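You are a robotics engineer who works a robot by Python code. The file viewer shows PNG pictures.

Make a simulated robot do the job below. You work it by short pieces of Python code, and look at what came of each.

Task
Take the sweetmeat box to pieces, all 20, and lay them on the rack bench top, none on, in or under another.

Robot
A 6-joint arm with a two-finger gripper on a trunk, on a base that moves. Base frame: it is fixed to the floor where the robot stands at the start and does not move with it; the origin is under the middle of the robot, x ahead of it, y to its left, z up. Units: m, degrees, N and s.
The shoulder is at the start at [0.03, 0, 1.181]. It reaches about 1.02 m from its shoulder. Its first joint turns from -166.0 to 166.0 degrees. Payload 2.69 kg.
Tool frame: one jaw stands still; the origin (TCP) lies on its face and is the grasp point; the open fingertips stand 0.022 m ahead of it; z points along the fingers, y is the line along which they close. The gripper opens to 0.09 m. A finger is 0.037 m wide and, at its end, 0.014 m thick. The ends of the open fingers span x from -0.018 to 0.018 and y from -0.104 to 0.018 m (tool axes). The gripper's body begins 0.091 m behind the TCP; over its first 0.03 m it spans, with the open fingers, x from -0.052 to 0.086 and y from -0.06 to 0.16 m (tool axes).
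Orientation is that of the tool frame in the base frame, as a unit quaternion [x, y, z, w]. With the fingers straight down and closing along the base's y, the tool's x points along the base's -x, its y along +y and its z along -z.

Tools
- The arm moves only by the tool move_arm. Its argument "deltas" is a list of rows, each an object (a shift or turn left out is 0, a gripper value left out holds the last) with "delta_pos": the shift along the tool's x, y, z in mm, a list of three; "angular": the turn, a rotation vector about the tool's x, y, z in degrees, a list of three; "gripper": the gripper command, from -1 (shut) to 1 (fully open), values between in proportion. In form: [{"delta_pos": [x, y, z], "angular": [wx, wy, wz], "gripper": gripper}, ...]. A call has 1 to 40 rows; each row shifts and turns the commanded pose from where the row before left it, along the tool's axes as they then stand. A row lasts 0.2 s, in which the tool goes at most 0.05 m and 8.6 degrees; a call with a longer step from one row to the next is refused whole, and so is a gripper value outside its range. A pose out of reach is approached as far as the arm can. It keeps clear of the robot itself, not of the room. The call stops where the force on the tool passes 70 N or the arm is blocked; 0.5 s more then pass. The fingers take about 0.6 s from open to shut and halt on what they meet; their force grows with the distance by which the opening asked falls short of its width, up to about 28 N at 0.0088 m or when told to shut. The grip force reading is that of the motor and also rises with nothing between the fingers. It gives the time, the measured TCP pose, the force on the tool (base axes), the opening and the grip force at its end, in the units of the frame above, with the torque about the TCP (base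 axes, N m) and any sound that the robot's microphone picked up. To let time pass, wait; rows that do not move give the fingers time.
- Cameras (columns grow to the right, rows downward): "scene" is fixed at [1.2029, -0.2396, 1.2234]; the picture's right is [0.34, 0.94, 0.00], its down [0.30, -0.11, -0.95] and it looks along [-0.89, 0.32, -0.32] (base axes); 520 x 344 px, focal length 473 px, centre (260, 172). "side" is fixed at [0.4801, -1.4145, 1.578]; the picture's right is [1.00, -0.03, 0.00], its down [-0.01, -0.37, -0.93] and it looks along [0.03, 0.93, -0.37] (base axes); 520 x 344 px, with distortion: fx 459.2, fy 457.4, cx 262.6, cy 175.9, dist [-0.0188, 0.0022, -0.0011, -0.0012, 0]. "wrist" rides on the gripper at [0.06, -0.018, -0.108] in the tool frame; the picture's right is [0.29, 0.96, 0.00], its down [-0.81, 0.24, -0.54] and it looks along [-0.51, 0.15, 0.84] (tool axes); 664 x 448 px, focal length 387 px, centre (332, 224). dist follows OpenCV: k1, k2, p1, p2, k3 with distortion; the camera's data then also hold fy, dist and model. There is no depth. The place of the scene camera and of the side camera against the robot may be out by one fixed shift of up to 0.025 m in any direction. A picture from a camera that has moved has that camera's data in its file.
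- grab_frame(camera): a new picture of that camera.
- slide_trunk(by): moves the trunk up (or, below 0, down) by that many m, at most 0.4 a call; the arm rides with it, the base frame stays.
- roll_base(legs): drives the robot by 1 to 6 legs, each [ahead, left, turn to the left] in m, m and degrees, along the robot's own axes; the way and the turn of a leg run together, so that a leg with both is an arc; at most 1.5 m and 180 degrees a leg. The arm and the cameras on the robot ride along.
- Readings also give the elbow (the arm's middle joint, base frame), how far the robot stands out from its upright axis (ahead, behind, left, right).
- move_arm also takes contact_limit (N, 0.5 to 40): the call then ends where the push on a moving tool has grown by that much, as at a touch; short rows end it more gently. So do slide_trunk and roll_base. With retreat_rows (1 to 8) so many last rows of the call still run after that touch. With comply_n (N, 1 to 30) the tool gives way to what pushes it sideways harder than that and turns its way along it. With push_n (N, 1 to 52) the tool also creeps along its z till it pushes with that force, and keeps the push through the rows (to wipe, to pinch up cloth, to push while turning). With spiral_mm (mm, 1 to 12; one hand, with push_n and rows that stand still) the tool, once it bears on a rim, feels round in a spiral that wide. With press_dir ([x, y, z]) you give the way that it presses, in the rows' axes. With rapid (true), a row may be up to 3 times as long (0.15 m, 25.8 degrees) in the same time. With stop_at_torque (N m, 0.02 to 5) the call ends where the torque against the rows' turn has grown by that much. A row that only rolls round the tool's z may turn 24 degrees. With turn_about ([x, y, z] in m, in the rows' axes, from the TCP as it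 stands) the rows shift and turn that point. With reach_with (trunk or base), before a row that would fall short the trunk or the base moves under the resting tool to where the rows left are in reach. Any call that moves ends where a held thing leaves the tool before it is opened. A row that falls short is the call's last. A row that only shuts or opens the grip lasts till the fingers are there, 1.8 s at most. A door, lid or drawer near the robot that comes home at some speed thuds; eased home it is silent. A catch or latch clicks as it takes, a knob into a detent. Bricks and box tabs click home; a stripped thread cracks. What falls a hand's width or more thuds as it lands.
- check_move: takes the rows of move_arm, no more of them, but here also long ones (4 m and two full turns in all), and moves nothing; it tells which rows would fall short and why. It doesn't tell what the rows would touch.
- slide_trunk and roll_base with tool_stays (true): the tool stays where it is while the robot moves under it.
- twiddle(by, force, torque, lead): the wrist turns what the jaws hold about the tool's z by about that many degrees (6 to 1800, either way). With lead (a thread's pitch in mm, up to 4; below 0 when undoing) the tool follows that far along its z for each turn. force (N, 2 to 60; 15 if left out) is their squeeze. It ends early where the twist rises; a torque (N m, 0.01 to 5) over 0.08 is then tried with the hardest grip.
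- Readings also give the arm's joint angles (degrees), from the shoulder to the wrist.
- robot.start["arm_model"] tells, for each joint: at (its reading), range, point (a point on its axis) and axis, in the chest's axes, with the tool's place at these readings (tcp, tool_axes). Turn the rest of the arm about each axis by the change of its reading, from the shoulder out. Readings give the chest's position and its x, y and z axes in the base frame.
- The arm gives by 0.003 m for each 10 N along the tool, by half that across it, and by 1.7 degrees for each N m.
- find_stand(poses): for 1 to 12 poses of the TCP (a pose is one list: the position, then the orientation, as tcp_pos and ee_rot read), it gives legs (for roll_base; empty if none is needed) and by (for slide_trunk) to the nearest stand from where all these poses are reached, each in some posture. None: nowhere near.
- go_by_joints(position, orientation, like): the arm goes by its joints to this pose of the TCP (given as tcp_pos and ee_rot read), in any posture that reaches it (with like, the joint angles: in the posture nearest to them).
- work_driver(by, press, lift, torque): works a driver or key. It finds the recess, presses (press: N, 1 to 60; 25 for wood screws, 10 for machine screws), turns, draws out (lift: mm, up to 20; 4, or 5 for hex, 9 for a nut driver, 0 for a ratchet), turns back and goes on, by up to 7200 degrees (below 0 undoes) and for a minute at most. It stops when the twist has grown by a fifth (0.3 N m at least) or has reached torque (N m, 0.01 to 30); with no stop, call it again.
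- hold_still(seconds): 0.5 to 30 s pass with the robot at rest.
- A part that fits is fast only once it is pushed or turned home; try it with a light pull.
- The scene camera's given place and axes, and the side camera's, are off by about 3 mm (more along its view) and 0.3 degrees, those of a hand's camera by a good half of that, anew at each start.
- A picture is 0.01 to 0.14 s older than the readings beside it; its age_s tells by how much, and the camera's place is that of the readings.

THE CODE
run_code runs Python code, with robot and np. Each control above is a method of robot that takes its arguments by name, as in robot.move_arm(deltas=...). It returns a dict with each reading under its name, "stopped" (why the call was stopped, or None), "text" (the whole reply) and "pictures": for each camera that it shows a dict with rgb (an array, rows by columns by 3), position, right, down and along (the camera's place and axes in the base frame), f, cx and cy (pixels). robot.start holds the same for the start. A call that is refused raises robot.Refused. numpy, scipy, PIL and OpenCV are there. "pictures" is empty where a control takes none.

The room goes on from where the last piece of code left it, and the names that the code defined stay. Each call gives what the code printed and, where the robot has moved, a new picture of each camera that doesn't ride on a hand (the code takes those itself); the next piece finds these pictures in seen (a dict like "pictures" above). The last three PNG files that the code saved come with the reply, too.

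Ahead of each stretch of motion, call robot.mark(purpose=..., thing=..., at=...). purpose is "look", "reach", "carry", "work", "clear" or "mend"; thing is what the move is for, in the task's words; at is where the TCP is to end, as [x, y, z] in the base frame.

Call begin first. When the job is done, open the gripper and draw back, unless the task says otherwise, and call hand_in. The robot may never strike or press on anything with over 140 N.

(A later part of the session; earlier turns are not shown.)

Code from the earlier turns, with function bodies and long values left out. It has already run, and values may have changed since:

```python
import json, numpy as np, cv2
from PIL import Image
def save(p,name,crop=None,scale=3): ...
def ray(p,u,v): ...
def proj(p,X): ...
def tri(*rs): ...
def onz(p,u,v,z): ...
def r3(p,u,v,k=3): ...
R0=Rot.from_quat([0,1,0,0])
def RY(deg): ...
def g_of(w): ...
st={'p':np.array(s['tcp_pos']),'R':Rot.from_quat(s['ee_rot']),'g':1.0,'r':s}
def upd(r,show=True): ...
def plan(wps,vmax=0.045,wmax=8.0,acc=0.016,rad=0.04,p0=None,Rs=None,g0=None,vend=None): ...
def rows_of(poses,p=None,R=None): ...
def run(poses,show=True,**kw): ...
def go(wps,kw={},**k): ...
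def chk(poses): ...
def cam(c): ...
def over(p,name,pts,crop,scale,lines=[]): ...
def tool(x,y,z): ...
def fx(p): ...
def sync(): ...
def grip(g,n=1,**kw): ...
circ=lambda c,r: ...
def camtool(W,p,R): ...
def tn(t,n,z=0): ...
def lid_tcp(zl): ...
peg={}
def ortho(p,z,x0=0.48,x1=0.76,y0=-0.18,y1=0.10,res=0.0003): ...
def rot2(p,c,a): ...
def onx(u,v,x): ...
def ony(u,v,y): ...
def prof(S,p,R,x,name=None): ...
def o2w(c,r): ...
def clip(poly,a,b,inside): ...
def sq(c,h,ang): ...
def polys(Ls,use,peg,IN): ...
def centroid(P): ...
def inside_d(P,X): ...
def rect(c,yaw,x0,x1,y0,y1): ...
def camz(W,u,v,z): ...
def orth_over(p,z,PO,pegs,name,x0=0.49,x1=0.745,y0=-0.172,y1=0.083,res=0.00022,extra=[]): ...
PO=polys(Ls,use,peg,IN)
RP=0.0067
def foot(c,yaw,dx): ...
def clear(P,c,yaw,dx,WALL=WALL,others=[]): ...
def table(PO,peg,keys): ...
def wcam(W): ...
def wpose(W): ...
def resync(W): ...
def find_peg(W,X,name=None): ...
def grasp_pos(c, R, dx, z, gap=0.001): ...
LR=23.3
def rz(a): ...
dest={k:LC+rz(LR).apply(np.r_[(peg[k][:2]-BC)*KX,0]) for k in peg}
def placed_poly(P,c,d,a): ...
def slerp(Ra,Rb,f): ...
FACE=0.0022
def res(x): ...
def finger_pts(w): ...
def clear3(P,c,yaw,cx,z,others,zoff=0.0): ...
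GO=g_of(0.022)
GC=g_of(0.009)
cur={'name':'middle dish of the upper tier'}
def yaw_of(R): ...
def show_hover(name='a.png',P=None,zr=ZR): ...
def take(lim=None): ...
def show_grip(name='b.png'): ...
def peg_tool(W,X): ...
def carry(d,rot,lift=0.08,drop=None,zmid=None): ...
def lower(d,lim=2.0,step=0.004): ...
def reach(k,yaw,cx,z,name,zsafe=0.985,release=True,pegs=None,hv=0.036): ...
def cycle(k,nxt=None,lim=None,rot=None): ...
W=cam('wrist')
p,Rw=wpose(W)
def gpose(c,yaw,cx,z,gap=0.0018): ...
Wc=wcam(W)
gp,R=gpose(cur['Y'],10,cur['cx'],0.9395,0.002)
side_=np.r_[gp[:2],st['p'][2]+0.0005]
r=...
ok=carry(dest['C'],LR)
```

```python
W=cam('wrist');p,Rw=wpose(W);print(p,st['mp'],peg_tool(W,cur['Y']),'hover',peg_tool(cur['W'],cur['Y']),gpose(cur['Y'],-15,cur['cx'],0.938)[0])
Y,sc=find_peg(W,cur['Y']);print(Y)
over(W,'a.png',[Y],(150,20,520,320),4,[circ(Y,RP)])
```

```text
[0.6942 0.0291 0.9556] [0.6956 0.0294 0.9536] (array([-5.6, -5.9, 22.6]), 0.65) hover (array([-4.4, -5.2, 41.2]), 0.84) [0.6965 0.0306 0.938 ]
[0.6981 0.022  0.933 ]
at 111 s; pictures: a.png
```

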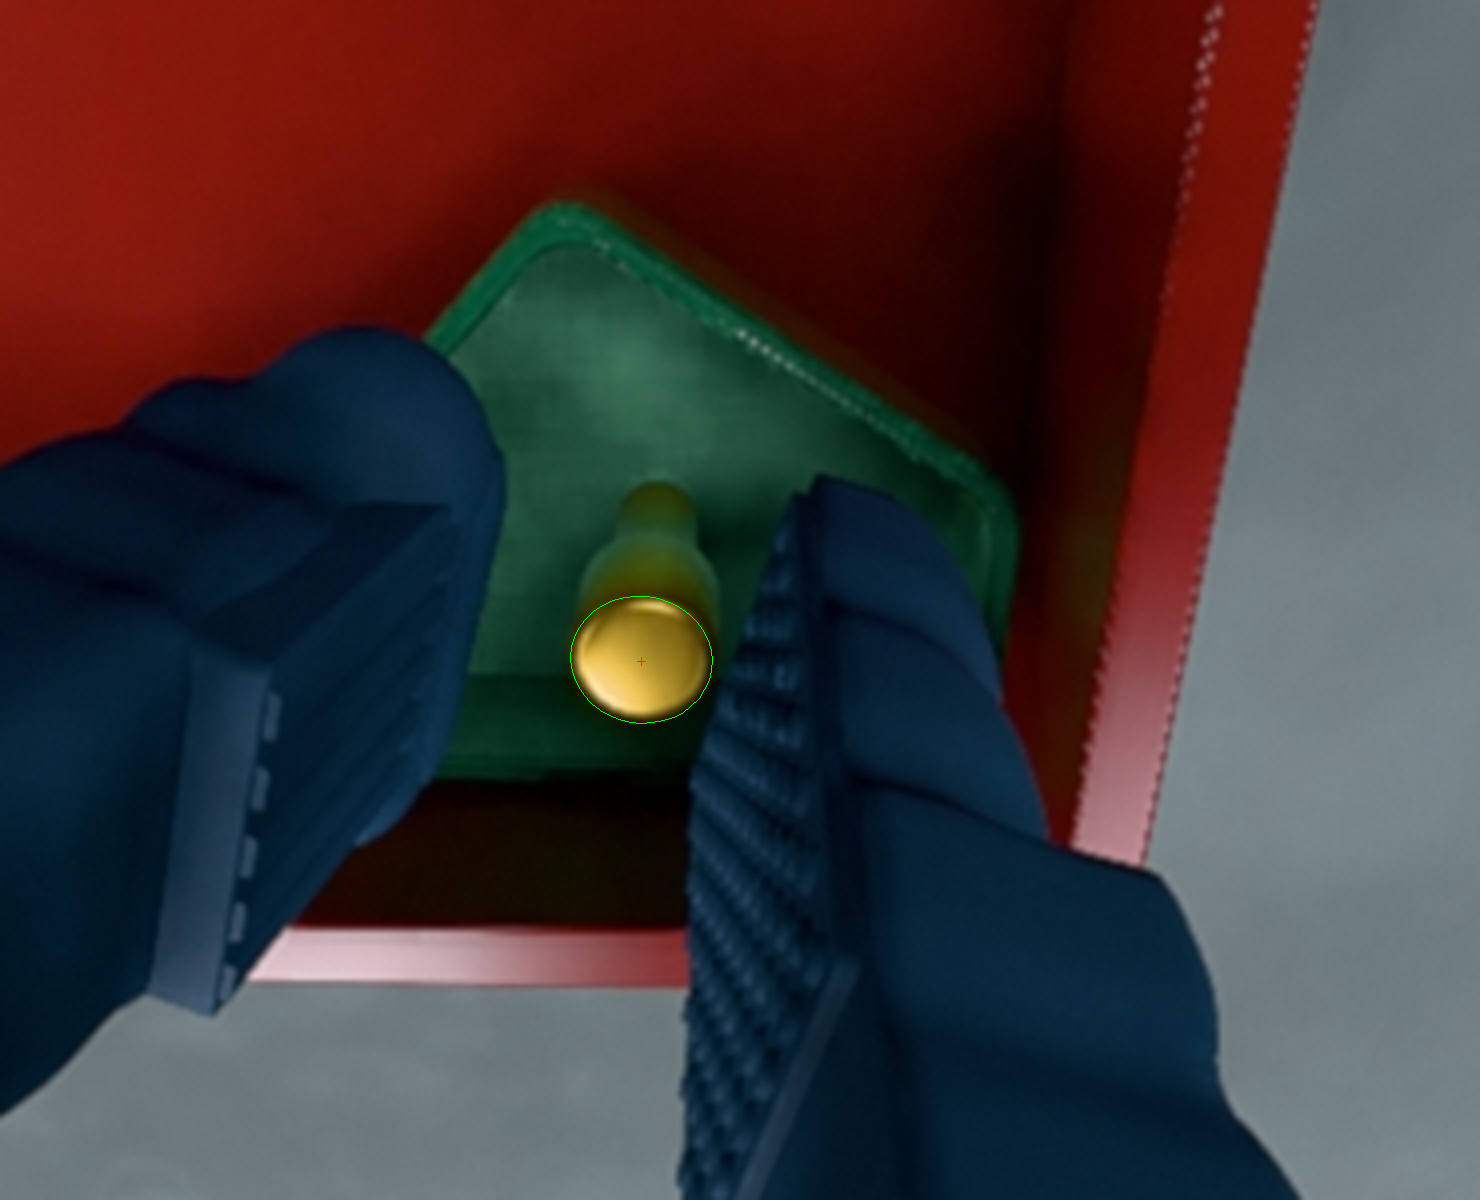

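```python
st['R']=RY(-15);st['p']=(p+st['mp'])/2
Wc=wcam(W);cur['Y'],_=find_peg(Wc,cur['Y'])
gp,R=gpose(cur['Y'],-15,cur['cx'],0.938,0.0027)
robot.mark(purpose='mend',thing=cur['name'],at=gp.tolist())
side_=np.r_[gp[:2],st['p'][2]+0.0005]+R.apply([0,0.0005,0])
r=run([(side_,R,GO)]+[(side_+(gp-side_)*f,R,GO) for f in(0.2,0.5,0.8,1.0)],contact_limit=3)
ok=False
if not r['stopped']:
    cur['Wa']=wcam(cam('wrist'));robot.mark(purpose='reach',thing=cur['name'],at=gp.tolist())
    r=grip(GC);cur['Wb']=wcam(cam('wrist'))
    print('before',peg_tool(cur['Wa'],cur['Y']),'after',peg_tool(cur['Wb'],cur['Y']));show_grip()
    ok=0.0108<r['gripper_width']<0.0145 and r['grip_force']>6
def take(lim=None):
    gp,R=gpose(cur['Y'],cur['yaw'],cur['cx'],cur['z'],0.002)
    w1=gp+R.apply([0,0.002,0]);w1[2]=cur['Y'][2]+0.019
    go([(w1,R,None),(gp,R,None)],acc=0.011,vend=0.006,rad=0.004,kw={} if lim is None else dict(contact_limit=lim))
    if st['r']['stopped']: return False
    cur['Wa']=wcam(cam('wrist'))
    r=grip(GC);cur['Wb']=wcam(cam('wrist'))
    return 0.0108<r['gripper_width']<0.0145 and r['grip_force']>6
def reach(k,yaw,cx,z,name,zsafe=0.985,release=True,pegs=None,hv=0.036):
    pegs=peg if pegs is None else pegs
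    gp,R=gpose(pegs[k],yaw,cx,z,0.002);hov=gp+R.apply([0,0.0025,-hv])
    if release:
        robot.mark(purpose='clear',thing=cur['name'],at=(st['p']+[0,0,0.05]).tolist())
        grip(GO,show=False)
    p0=st['p'].copy();aw=st['R'].apply([0,0.002,0])
    y0=yaw_of(st['R'])
    m=p0+(hov-p0)*0.45;m[2]=zsafe
    top=hov.copy();top[2]=max(zsafe+0.01,hov[2]+0.03)
    top[:2]+=(p0-hov)[:2]/np.linalg.norm((p0-hov)[:2])*0.006
    ps=plan([(p0+aw+[0,0,0.01],None,None),(p0+aw+[0,0,0.065],None,None),(m,RY(y0+(yaw-y0)*0.5),None),(top,R,None),(hov,R,None)],rad=0.05,vend=0.008)
    robot.mark(purpose='reach',thing=name,at=gp.tolist())
    cur.update(name=name,k=k,yaw=yaw,cx=cx,z=z)
    run(ps)
    W=cam('wrist');p,Rw=wpose(W);pm=(p+st['mp'])/2
    c0=st['p'].copy();st['p']=pm.copy()
    Wc=wcam(W)
    Y,sc=find_peg(Wc,pegs[k]);print(k,'peg',Y,'score',round(sc,2),'shift mm',(Y-pegs[k])*1000,'pose err',(pm-c0)*1000,'in tool',peg_tool(Wc,Y)[0])
    st['p']=0.8*pm+0.2*c0
    cur.update(Y=Y,sc=sc,W=Wc)
    return Wc,Y
if ok:
    ok=carry(dest['J'],LR);print(ok);save(cur['Wp'],'c.png',None,1.5)
if ok:
    reach('F',-70,0.0,0.937,'right side dish of the upper tier');show_hover()
```

```text
t 112.2 tcp [0.6971, 0.0311, 0.9382] ypr [-15.2  -0.1  -0. ] F [-0.2, -0.1, 0.0] T [0.0, -0.02, 0.01] w 0.0221 gf 0.0 stop None J [-2.6, 53.7, 0.0, 76.2, 0.0, 49.8, 17.8]
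    joints allow a turn about the tool's z of: [150.0, -190.0]
t 113.0 tcp [0.6981, 0.0313, 0.9389] ypr [-15.2  -0.1   0.1] F [0.6, -0.5, 0.7] T [0.05, -0.05, 0.01] w 0.0123 gf 10.5 stop None J [-2.6, 53.7, 0.0, 76.1, 0.1, 50.0, 17.7]
    mean force: [-0.2, -0.28, 0.53] | joints allow a turn about the tool's z of: [150.0, -190.0]
before (array([-4.3, -7.5,  5. ]), 0.73) after (array([-4.1, -4.6,  5. ]), 0.66)
t 118.1 tcp [0.4412, 0.6044, 0.869] ypr [ 8.  -0.1 -0.2] F [-0.2, -0.4, -1.3] T [-0.01, 0.01, -0.01] w 0.0122 gf 10.5 stop None J [-55.8, 69.4, 0.0, 54.5, -0.2, 55.9, 47.9]
    joints allow a turn about the tool's z of: [120.0, -220.0]
t 119.2 tcp [0.4409, 0.6032, 0.8634] ypr [ 8.  -0.1 -0.2] F [-0.1, 1.3, -0.6] T [0.0, 0.02, 0.0] w 0.0122 gf 10.4 stop stopped in row 3: the force on the tool changed by as much as was asked; the commanded pose now lies on the row's line, as far along as the tool got J [-55.9, 69.7, 0.0, 54.8, -0.3, 55.4, 47.9]
    joints allow a turn about the tool's z of: [120.0, -220.0] | stopped in row 3: the force on the tool changed by as much as was asked; the commanded pose now lies on the row's line, as far along as the tool got
True
t 125.7 tcp [0.637, -0.1094, 0.9735] ypr [-70.2  -0.2   0. ] F [0.3, 0.2, -0.3] T [-0.02, 0.01, -0.02] w 0.0219 gf 0.0 stop None J [10.3, 44.4, 0.0, 89.0, 0.2, 46.2, 59.8]
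    joints allow a turn about the tool's z of: [110.0, -230.0]
F peg [ 0.6333 -0.1118  0.933 ] score 0.83 shift mm [2.4 0.4 0. ] pose err [-3.2362  0.2863  0.8718] in tool [-1.8 -3.7 40.9]
at 126 s; pictures: scene, side, b.png, c.png, a.png
```

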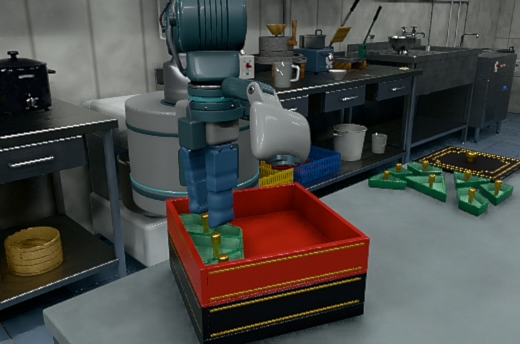

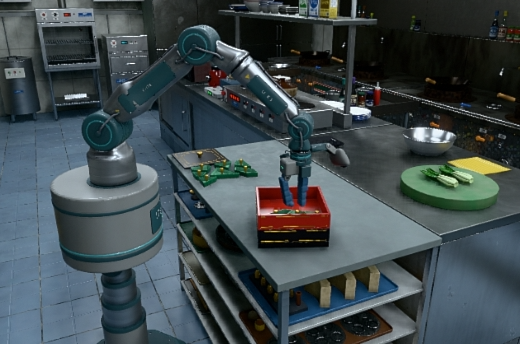

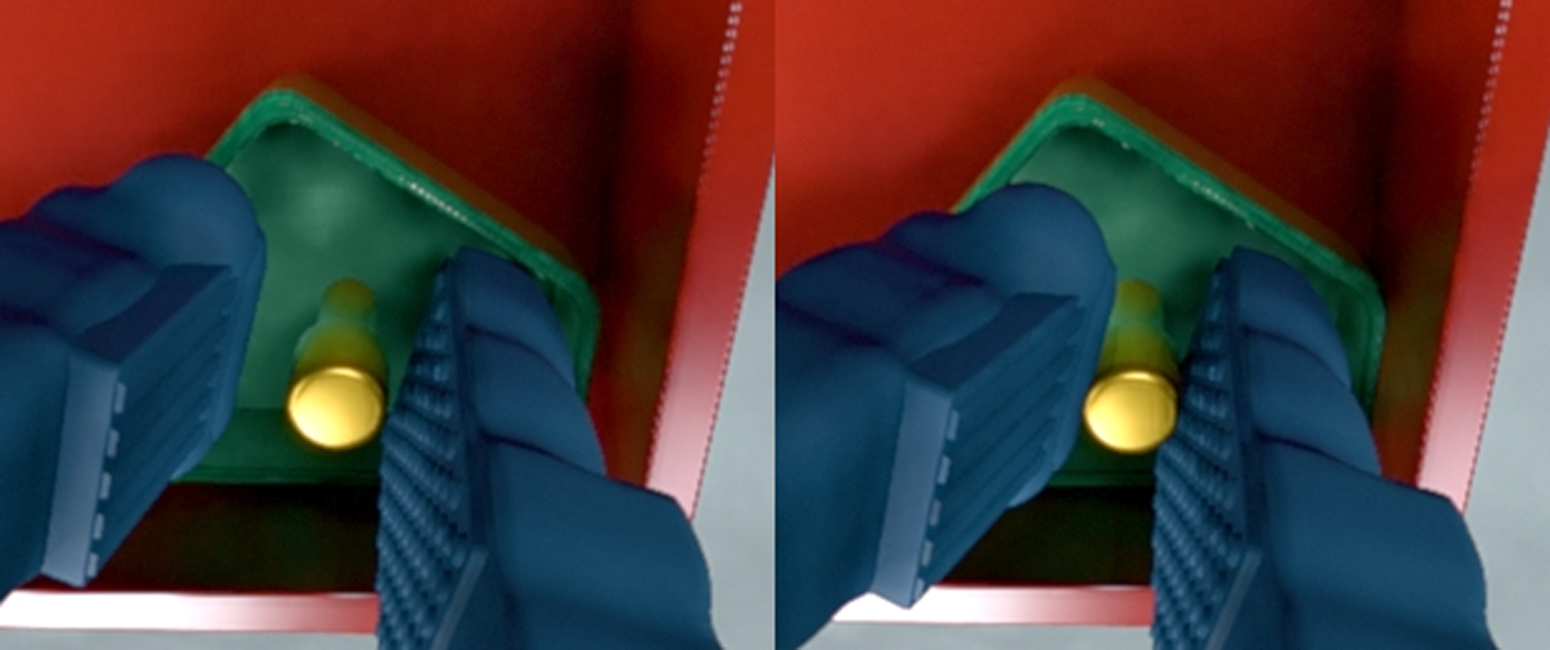

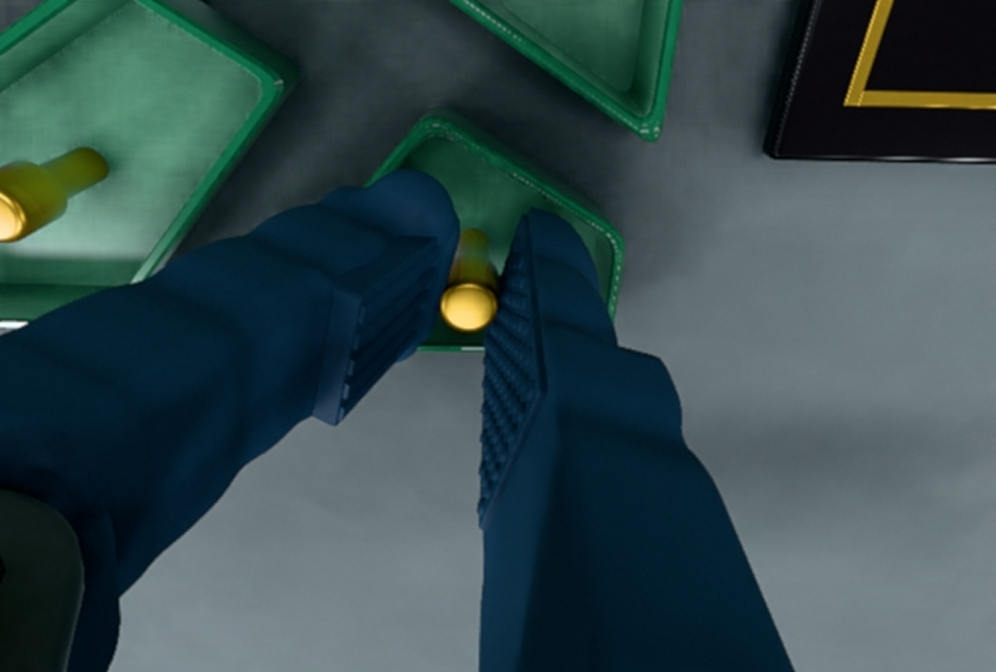

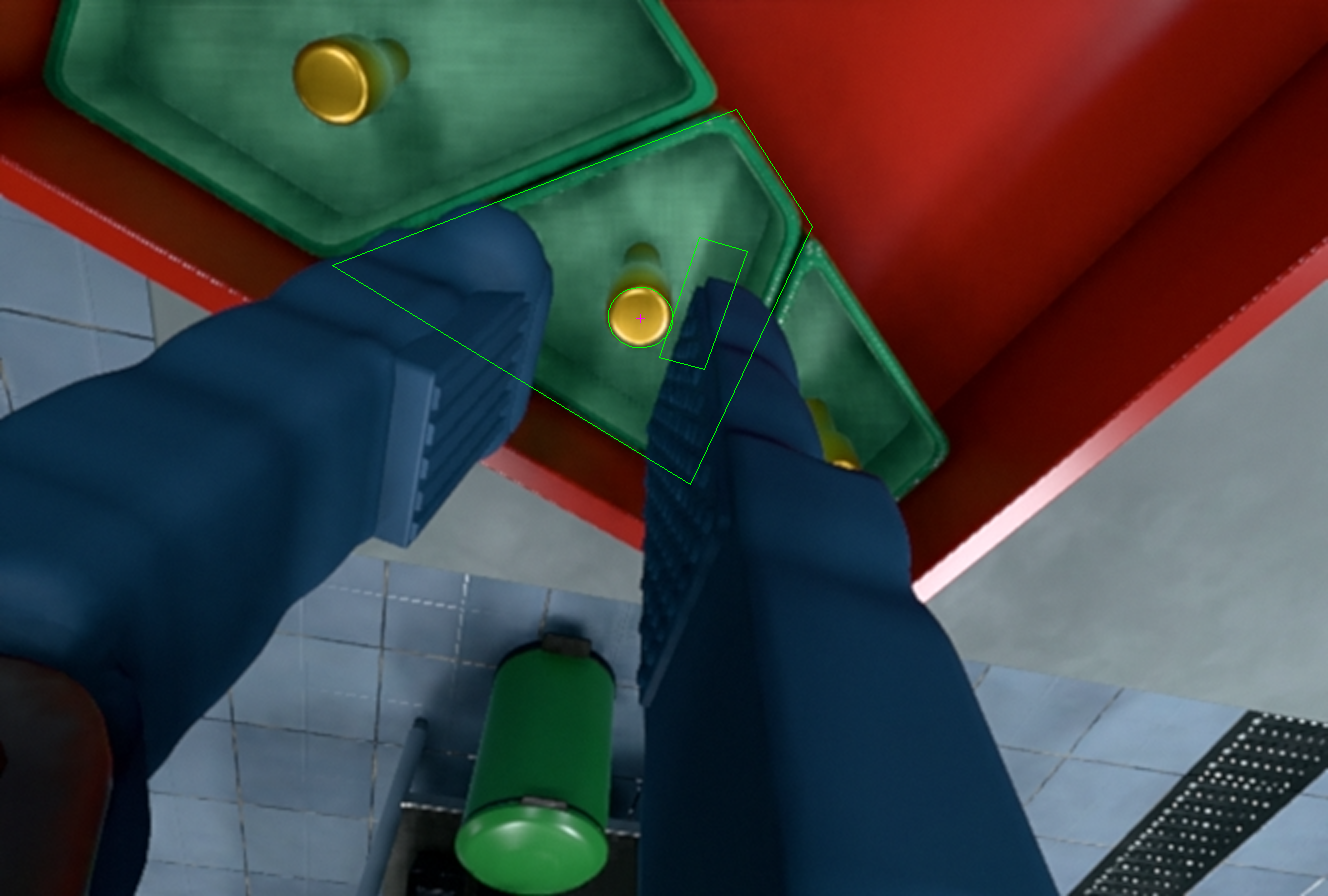

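```python
def take(lim=None):
    gp,R=gpose(cur['Y'],cur['yaw'],cur['cx'],cur['z'],0.002)
    w1=gp+R.apply([0,0.0018,0]);w1[2]=cur['Y'][2]+0.029
    w2=w1.copy();w2[2]=cur['Y'][2]+0.019
    go([(w1,R,None),(w2,R,None),(gp,R,None)],acc=0.008,vend=0.006,rad=0.004,kw={} if lim is None else dict(contact_limit=lim))
    if st['r']['stopped']: return False
    cur['Wa']=wcam(cam('wrist'))
    if st['r']['wrist_force'][2]>3: print('force');return False
    r=grip(GC);cur['Wb']=wcam(cam('wrist'))
    return 0.0108<r['gripper_width']<0.0145 and r['grip_force']>6
for k in 'AH':
    peg[k]=peg[k]+[0.0018,0.0003,0];PO[k]=PO[k]+[0.0018,0.0003]
cycle('F',('A',-90,-0.003,0.9375,'near right corner dish of the upper tier'))
```

```text
t 127.1 tcp [0.6408, -0.1105, 0.9381] ypr [-70.2  -0.2   0. ] F [0.5, 0.5, -0.6] T [-0.01, 0.04, 0.0] w 0.0219 gf 0.2 stop None J [10.3, 48.2, 0.0, 88.2, 0.2, 43.2, 59.8]
    joints allow a turn about the tool's z of: [110.0, -230.0]
t 127.6 tcp [0.641, -0.1107, 0.9378] ypr [-70.2  -0.3   0.2] F [-0.3, 0.5, -0.5] T [-0.01, -0.04, 0.01] w 0.0125 gf 10.8 stop None J [10.3, 48.3, 0.0, 88.1, 0.3, 43.3, 59.7]
    mean force: [-0.06, -0.05, 0.51] | joints allow a turn about the tool's z of: [110.0, -230.0]
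True before (array([ 0.4, -7. ,  4. ]), 0.64) after (array([-0.2, -4.3,  4. ]), 0.65)
t 132.8 tcp [0.4411, 0.3972, 0.8682] ypr [-47.    0.2   0.1] F [0.8, -0.1, -0.6] T [0.0, -0.04, -0.01] w 0.0125 gf 11.0 stop None J [-44.0, 50.7, 0.0, 97.9, 0.1, 31.2, 90.9]
    joints allow a turn about the tool's z of: [80.0, -260.0]
t 134.0 tcp [0.4407, 0.3979, 0.8635] ypr [-46.9   0.1   0. ] F [-0.3, -0.6, -0.3] T [-0.01, -0.01, 0.0] w 0.0125 gf 10.9 stop stopped in row 4: the force on the tool changed by as much as was asked; the commanded pose now lies on the row's line, as far along as the tool got J [-44.1, 51.3, 0.0, 97.8, 0.2, 30.7, 90.9]
    joints allow a turn about the tool's z of: [80.0, -260.0] | stopped in row 4: the force on the tool changed by as much as was asked; the commanded pose now lies on the row's line, as far along as the tool got
placed True
t 139.1 tcp [0.5715, -0.1051, 0.9713] ypr [-90.3   0.2   0. ] F [0.3, -0.7, -0.3] T [-0.01, -0.01, -0.03] w 0.0225 gf 0.0 stop None J [10.9, 37.8, 0.0, 102.8, 0.0, 39.3, 79.4]
    joints allow a turn about the tool's z of: [90.0, -250.0]
A peg [ 0.5641 -0.1096  0.933 ] score 0.72 shift mm [ 0.5 -1.   0. ] pose err [-2.2707  1.1472 -1.3804] in tool [-5.1 -6.2 39.1]
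at 139 s; pictures: scene, side, b.png, c.png, a.png
```

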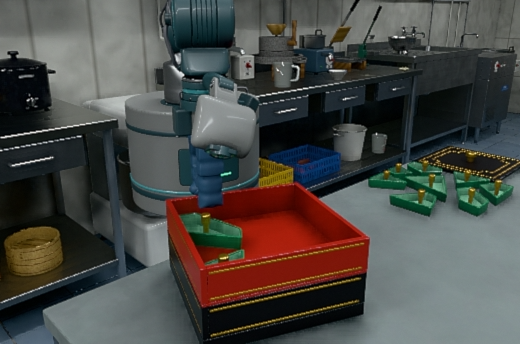

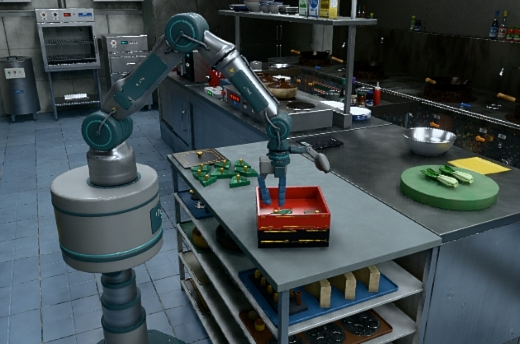

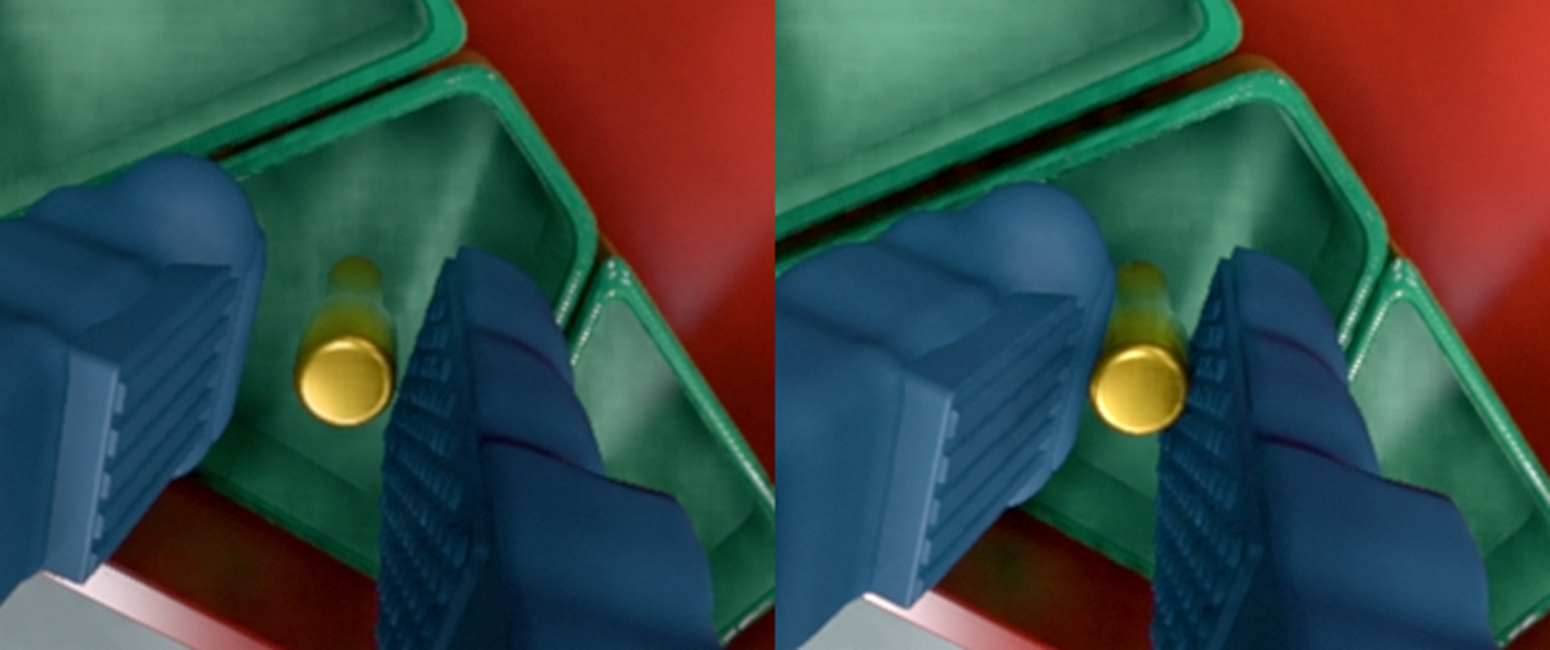

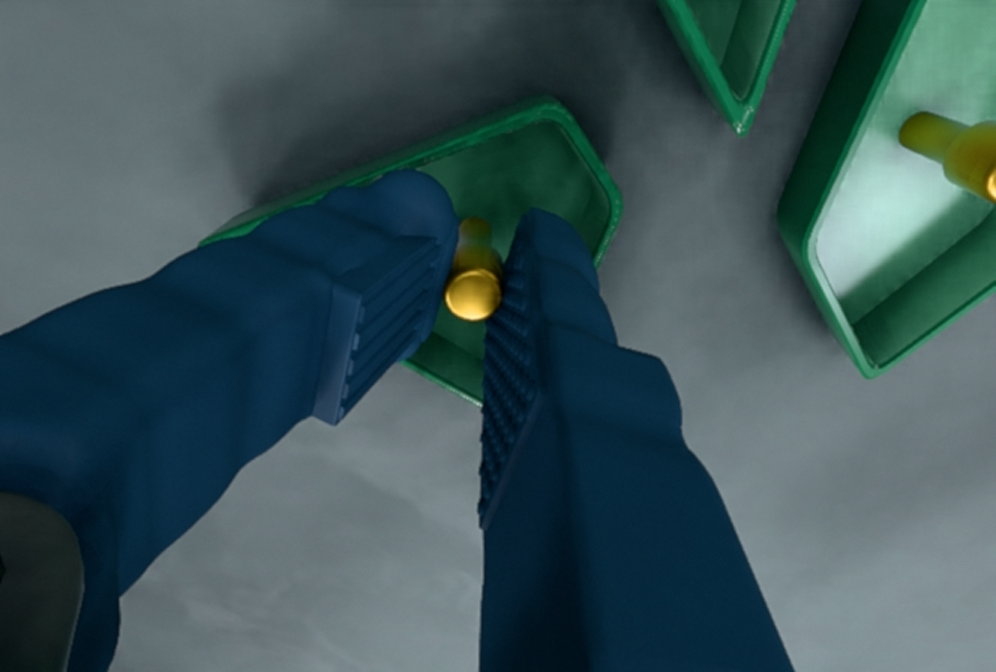

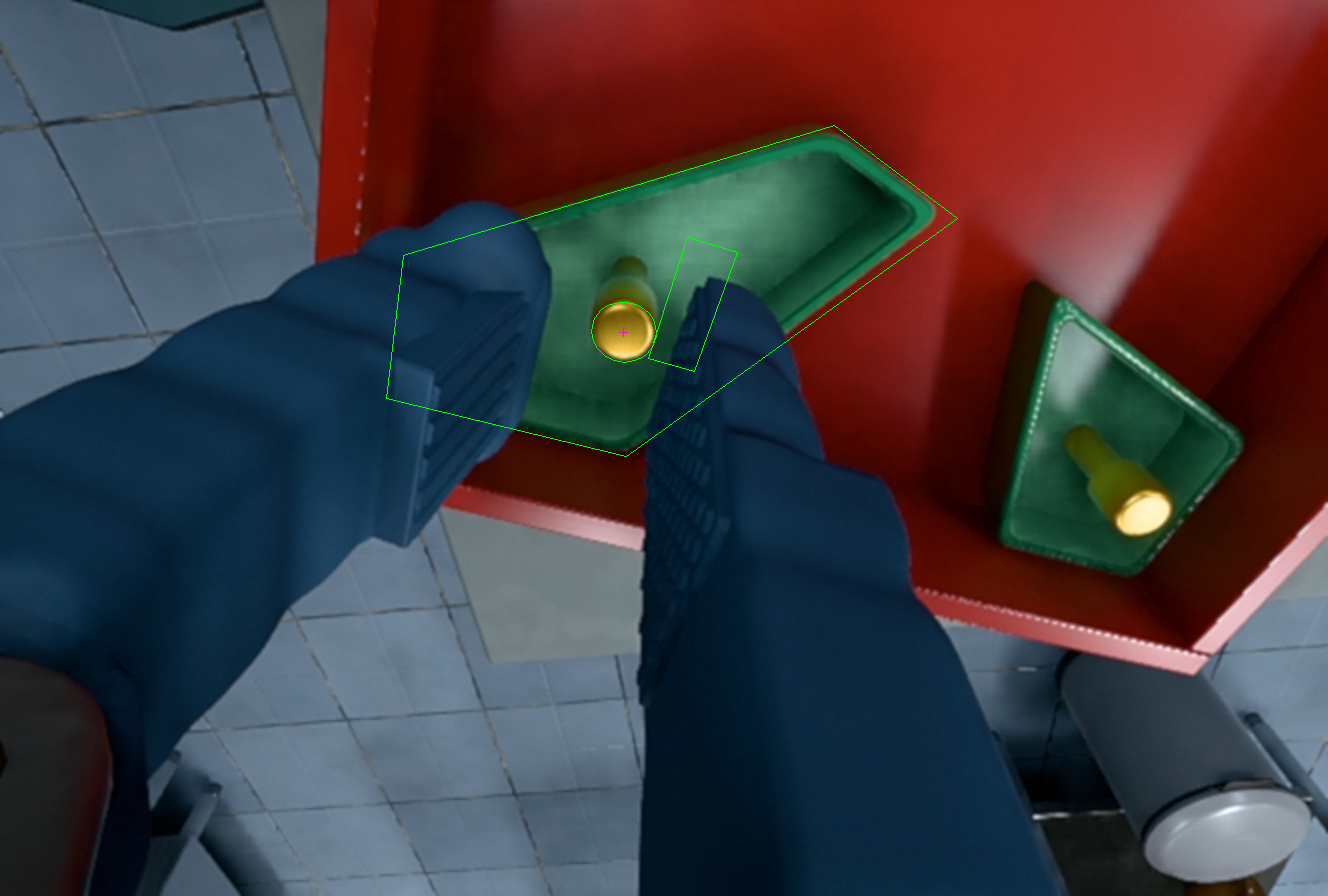

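```python
YH,sc=find_peg(cur['W'],peg['H']);print(YH,sc,peg['H'])
print('wall corner inner',onz(cur['W'],1192/2,652/2,0.9425),'outer',onz(cur['W'],1197/2,673/2,0.9425),'near wall',onz(cur['W'],372/2,20/2,0.9425),onz(cur['W'],327/2,20/2,0.9425))
PO['H']=PO['H']+(YH-peg['H'])[:2];peg['H']=YH
cycle('A',('H',-90,0.003,0.9385,'last dish of the upper tier'))
```

```text
[ 0.6966 -0.1194  0.933 ] 0.8378905653953552 [ 0.6943 -0.1172  0.933 ]
wall corner inner [ 0.7251 -0.1486  0.9425] outer [ 0.7313 -0.1549  0.9425] near wall [ 0.5117 -0.0655  0.9425] [ 0.5049 -0.0675  0.9425]
t 140.4 tcp [0.5737, -0.1077, 0.9374] ypr [-90.3   0.2   0. ] F [-0.4, 0.5, 0.0] T [0.04, -0.02, -0.02] w 0.0225 gf 0.0 stop None J [11.2, 41.5, 0.0, 102.6, 0.0, 35.8, 79.1]
    joints allow a turn about the tool's z of: [90.0, -250.0]
t 141.2 tcp [0.5739, -0.108, 0.9372] ypr [-90.3   0.1   0.1] F [0.5, -0.8, 0.1] T [0.02, -0.04, -0.02] w 0.0123 gf 10.9 stop None J [11.2, 41.5, 0.0, 102.6, 0.1, 35.8, 78.9]
    mean force: [-0.03, 0.29, 0.55] | joints allow a turn about the tool's z of: [90.0, -250.0]
True before (array([-2.2, -7.2,  4.5]), 0.73) after (array([-2.7, -4.4,  4.5]), 0.66)
t 146.0 tcp [0.3532, 0.3645, 0.8685] ypr [-67.2   0.1  -0.2] F [0.5, 0.5, -0.4] T [-0.02, 0.01, 0.01] w 0.0123 gf 10.6 stop None J [-48.6, 44.5, 0.0, 114.2, 0.0, 21.5, 115.8]
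    joints allow a turn about the tool's z of: [50.0, -290.0]
t 147.2 tcp [0.3529, 0.3652, 0.8629] ypr [-67.2   0.1  -0.2] F [0.1, -0.5, -0.5] T [0.0, 0.02, 0.03] w 0.0123 gf 10.5 stop stopped in row 3: the force on the tool changed by as much as was asked; the commanded pose now lies on the row's line, as far along as the tool got J [-48.6, 45.1, 0.0, 114.0, 0.0, 21.0, 115.7]
    joints allow a turn about the tool's z of: [50.0, -290.0] | stopped in row 3: the force on the tool changed by as much as was asked; the commanded pose now lies on the row's line, as far along as the tool got
placed True
t 152.9 tcp [0.7054, -0.1226, 0.9763] ypr [-90.1  -0.1   0.2] F [-0.1, -0.6, 0.3] T [0.02, 0.0, 0.01] w 0.0213 gf 0.0 stop None J [10.4, 53.2, 0.0, 70.6, 0.2, 55.9, 79.7]
    joints allow a turn about the tool's z of: [90.0, -250.0]
H peg [ 0.6957 -0.1187  0.933 ] score 0.74 shift mm [-0.9  0.7  0. ] pose err [-0.8579  0.4511  1.6882] in tool [ 3.2 -9.  43.2]
at 153 s; pictures: scene, side, b.png, c.png, a.png
```

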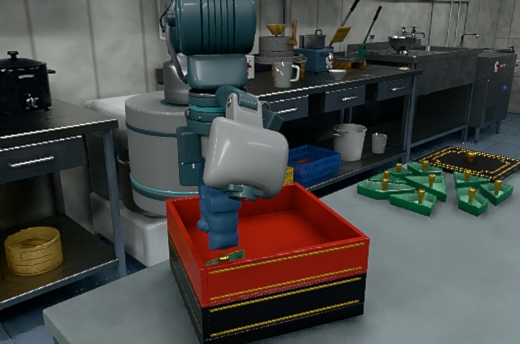

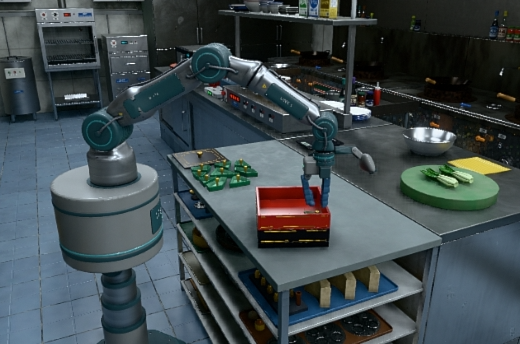

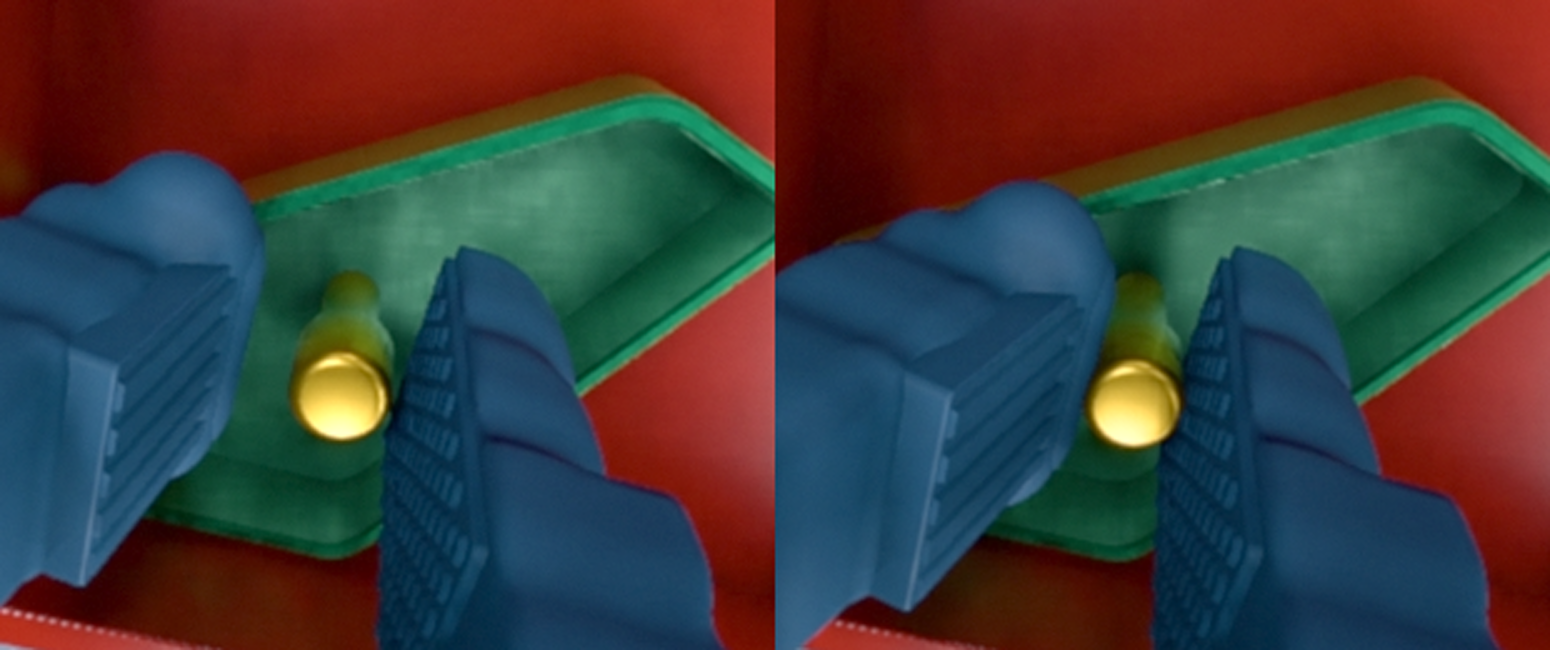

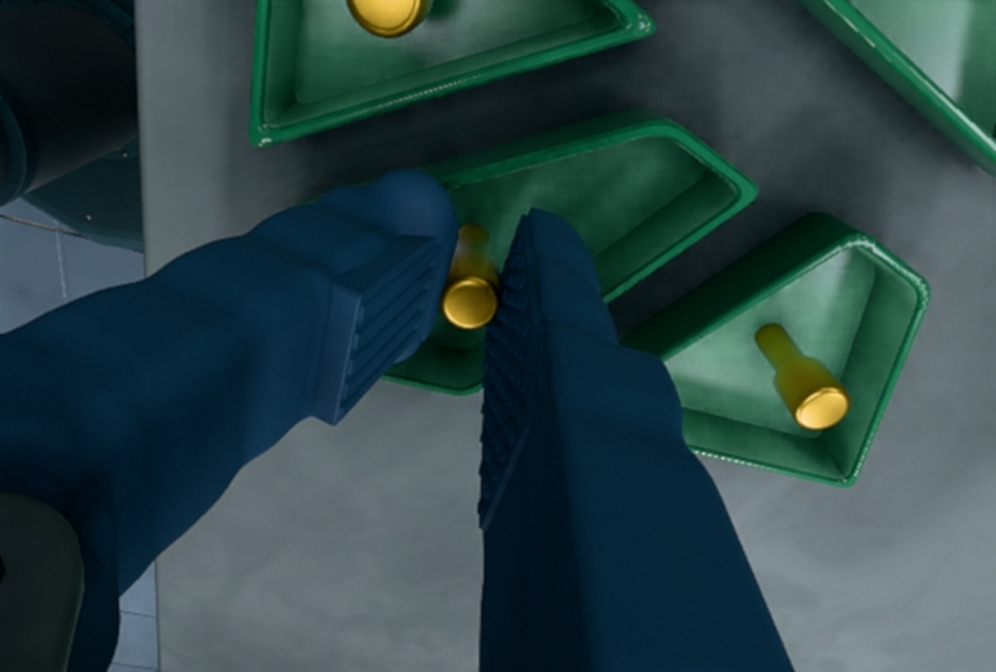

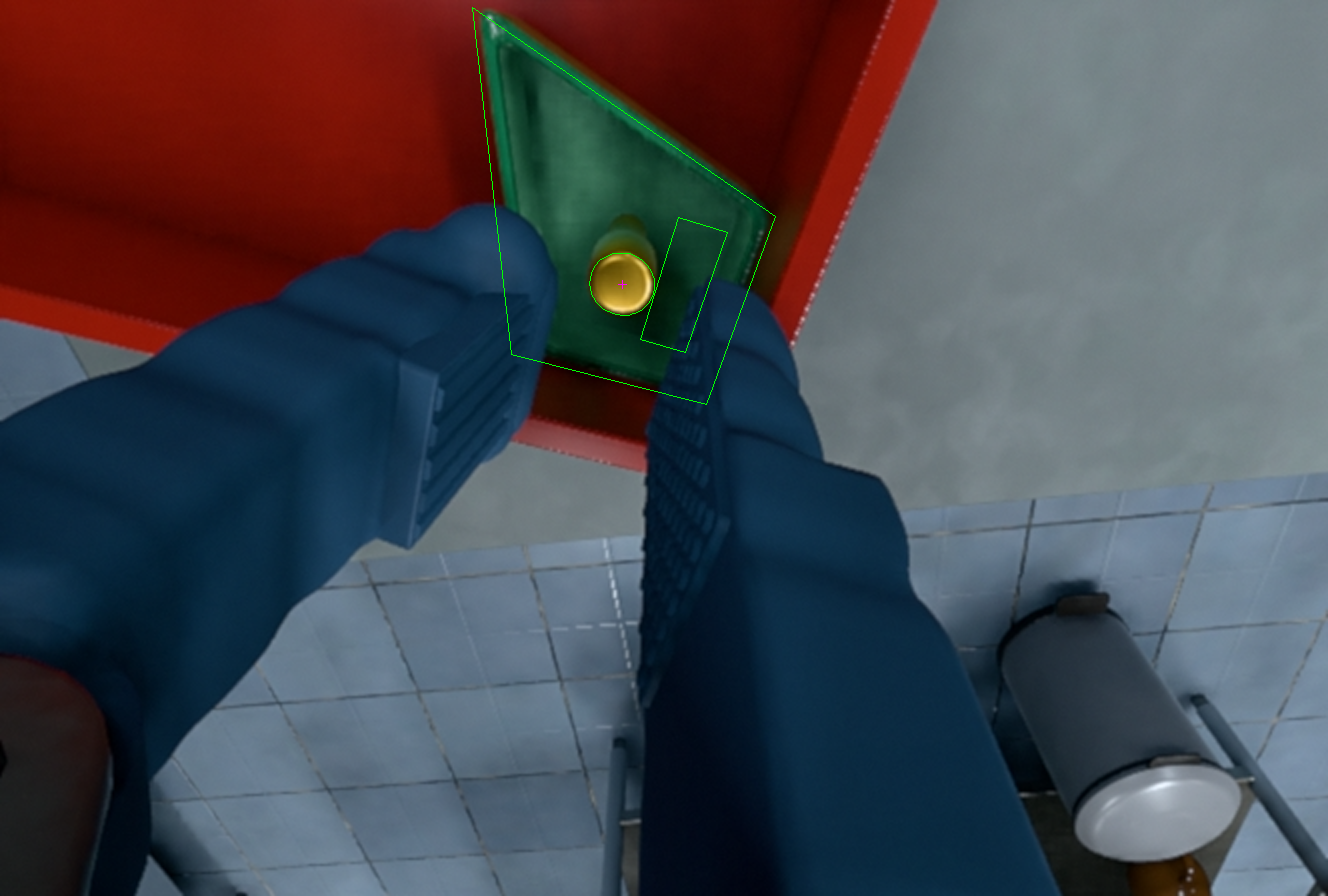

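```python
print('far wall inner',onz(cur['W'],808/2,220/2,0.9425),onz(cur['W'],777/2,300/2,0.9425),'peg',cur['Y'])
ok=cycle('H',None,lim=4)
```

```text
far wall inner [ 0.7248 -0.0933  0.9425] [ 0.725  -0.1095  0.9425] peg [ 0.6957 -0.1187  0.933 ]
t 154.8 tcp [0.7033, -0.1226, 0.9388] ypr [-90.2  -0.    0.2] F [0.2, 0.0, 0.1] T [-0.01, 0.01, 0.02] w 0.0213 gf 0.1 stop None J [10.4, 55.9, 0.0, 71.6, 0.2, 52.3, 79.6]
    joints allow a turn about the tool's z of: [90.0, -250.0]
t 155.3 tcp [0.7031, -0.1229, 0.9388] ypr [-90.    0.1   0.1] F [-1.6, 0.9, 1.1] T [-0.01, 0.0, 0.01] w 0.0123 gf 9.2 stop None J [10.4, 56.0, 0.0, 71.4, 0.3, 52.5, 79.5]
    mean force: [-0.43, -0.05, 0.76] | joints allow a turn about the tool's z of: [90.0, -250.0]
True before (array([ 2.8, -6.1,  5.5]), 0.73) after (array([ 2.6, -4.3,  5.5]), 0.72)
t 160.3 tcp [0.5209, 0.421, 0.8693] ypr [-67.    0.3   0. ] F [-0.1, 0.2, -1.0] T [-0.03, 0.0, -0.01] w 0.0121 gf 9.1 stop None J [-40.5, 57.9, 0.0, 80.6, 0.2, 41.4, 107.3]
    joints allow a turn about the tool's z of: [60.0, -280.0]
t 161.5 tcp [0.5215, 0.4197, 0.8631] ypr [-67.    0.3   0. ] F [0.3, -0.9, 0.3] T [0.0, 0.01, -0.02] w 0.0121 gf 9.3 stop stopped in row 3: the force on the tool changed by as much as was asked; the commanded pose now lies on the row's line, as far along as the tool got J [-40.5, 58.3, 0.0, 80.6, 0.2, 41.0, 107.3]
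    joints allow a turn about the tool's z of: [60.0, -280.0] | stopped in row 3: the force on the tool changed by as much as was asked; the commanded pose now lies on the row's line, as far along as the tool got
placed True
at 161 s; pictures: scene, side, b.png, c.png
```

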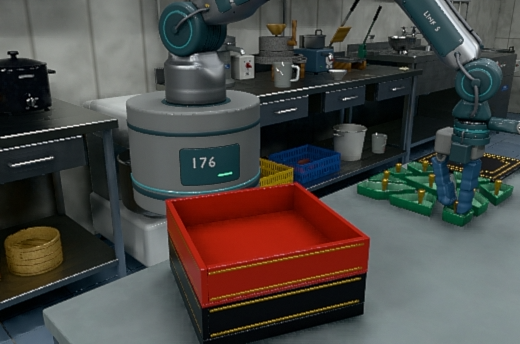

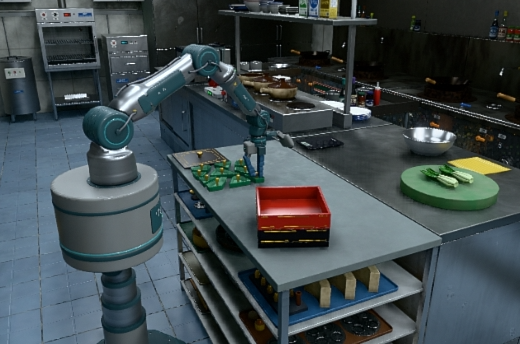

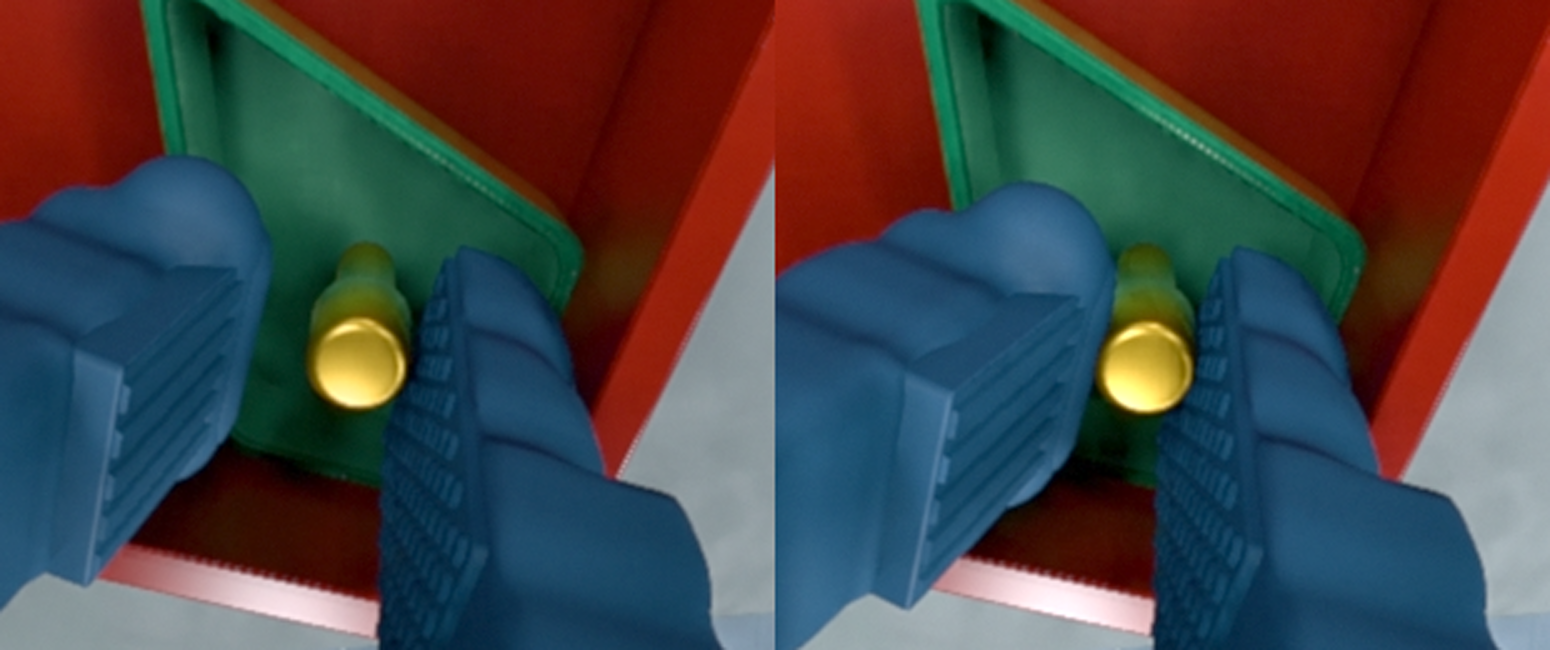

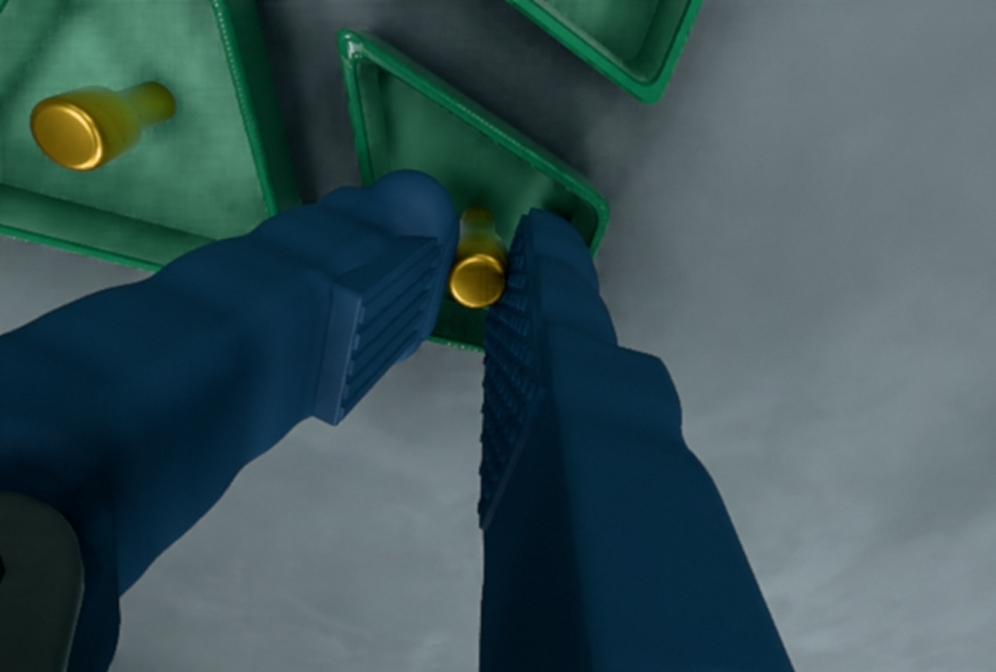

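```python
robot.mark(purpose='clear',thing=cur['name'],at=(st['p']+[0,0,0.05]).tolist())
grip(GO,show=False)
Rw_=RY(-89.6);gpT=np.array([0.5113,-0.0438,0.920]);hov=gpT+[0.004,0,0.06]
p0=st['p'].copy();aw=st['R'].apply([0,0.002,0])
m=p0+(hov-p0)*0.45;m[2]=0.99
ps=plan([(p0+aw+[0,0,0.01],None,None),(p0+aw+[0,0,0.065],None,None),(m,RY(-79),None),(hov+[0,0.006,0.03],Rw_,None),(hov,Rw_,None)],rad=0.05,vend=0.008)
cur['name']='red upper tier'
robot.mark(purpose='reach',thing=cur['name'],at=gpT.tolist())
run(ps)
W=cam('wrist');p,Rw=wpose(W);pm=(p+st['mp'])/2;print(pm-st['p'],np.round((Rw*R0.inv()).as_euler('zyx',degrees=True),2))
c0=st['p'].copy();st['p']=pm.copy();Wc=wcam(W)
a=ortho(Wc,0.9425,0.48,0.56,-0.17,0.0,0.00012);Image.fromarray(a).save('a.png')
save(W,'b.png',None,2)
for y in(-0.01,-0.02,-0.03,-0.04):
    xs=np.arange(0.498,0.520,0.001);uv=proj(Wc,np.c_[xs,np.full(len(xs),y),np.full(len(xs),0.9425)]).astype(int)
    print(y,[int(Wc['rgb'][v,u,0]) for u,v in uv if 0<=v<448])
```

```text
t 166.7 tcp [0.5154, -0.0447, 0.9801] ypr [-89.7   0.   -0. ] F [0.1, 0.2, 0.2] T [-0.01, 0.0, 0.02] w 0.0223 gf 0.0 stop None J [5.3, 30.9, 0.0, 115.3, 0.1, 33.5, 84.4]
    joints allow a turn about the tool's z of: [80.0, -250.0]
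[-0.001  -0.0011  0.0001] [-89.68  -0.2   -0.06]
-0.01 [32, 31, 29, 33, 46, 52, 70, 100, 139, 137, 137, 139, 141, 142, 144, 113, 108, 111, 112, 118, 123, 129, 130]
-0.02 [28, 26, 23, 26, 42, 65, 71, 92, 127, 131, 131, 134, 138, 139, 141, 117, 110, 112, 115, 118, 122, 128, 130]
-0.03 [27, 25, 19, 21, 37, 39, 67, 85, 128, 131, 130, 131, 129, 131, 135, 122, 110, 110, 113, 116, 122, 126, 130]
-0.04 [28, 20, 19, 20, 38, 57, 61, 80, 106, 116, 116, 117, 117, 122, 128, 100, 108, 109, 112, 115, 116, 59, 17]
at 167 s; pictures: scene, side, a.png, b.png
```

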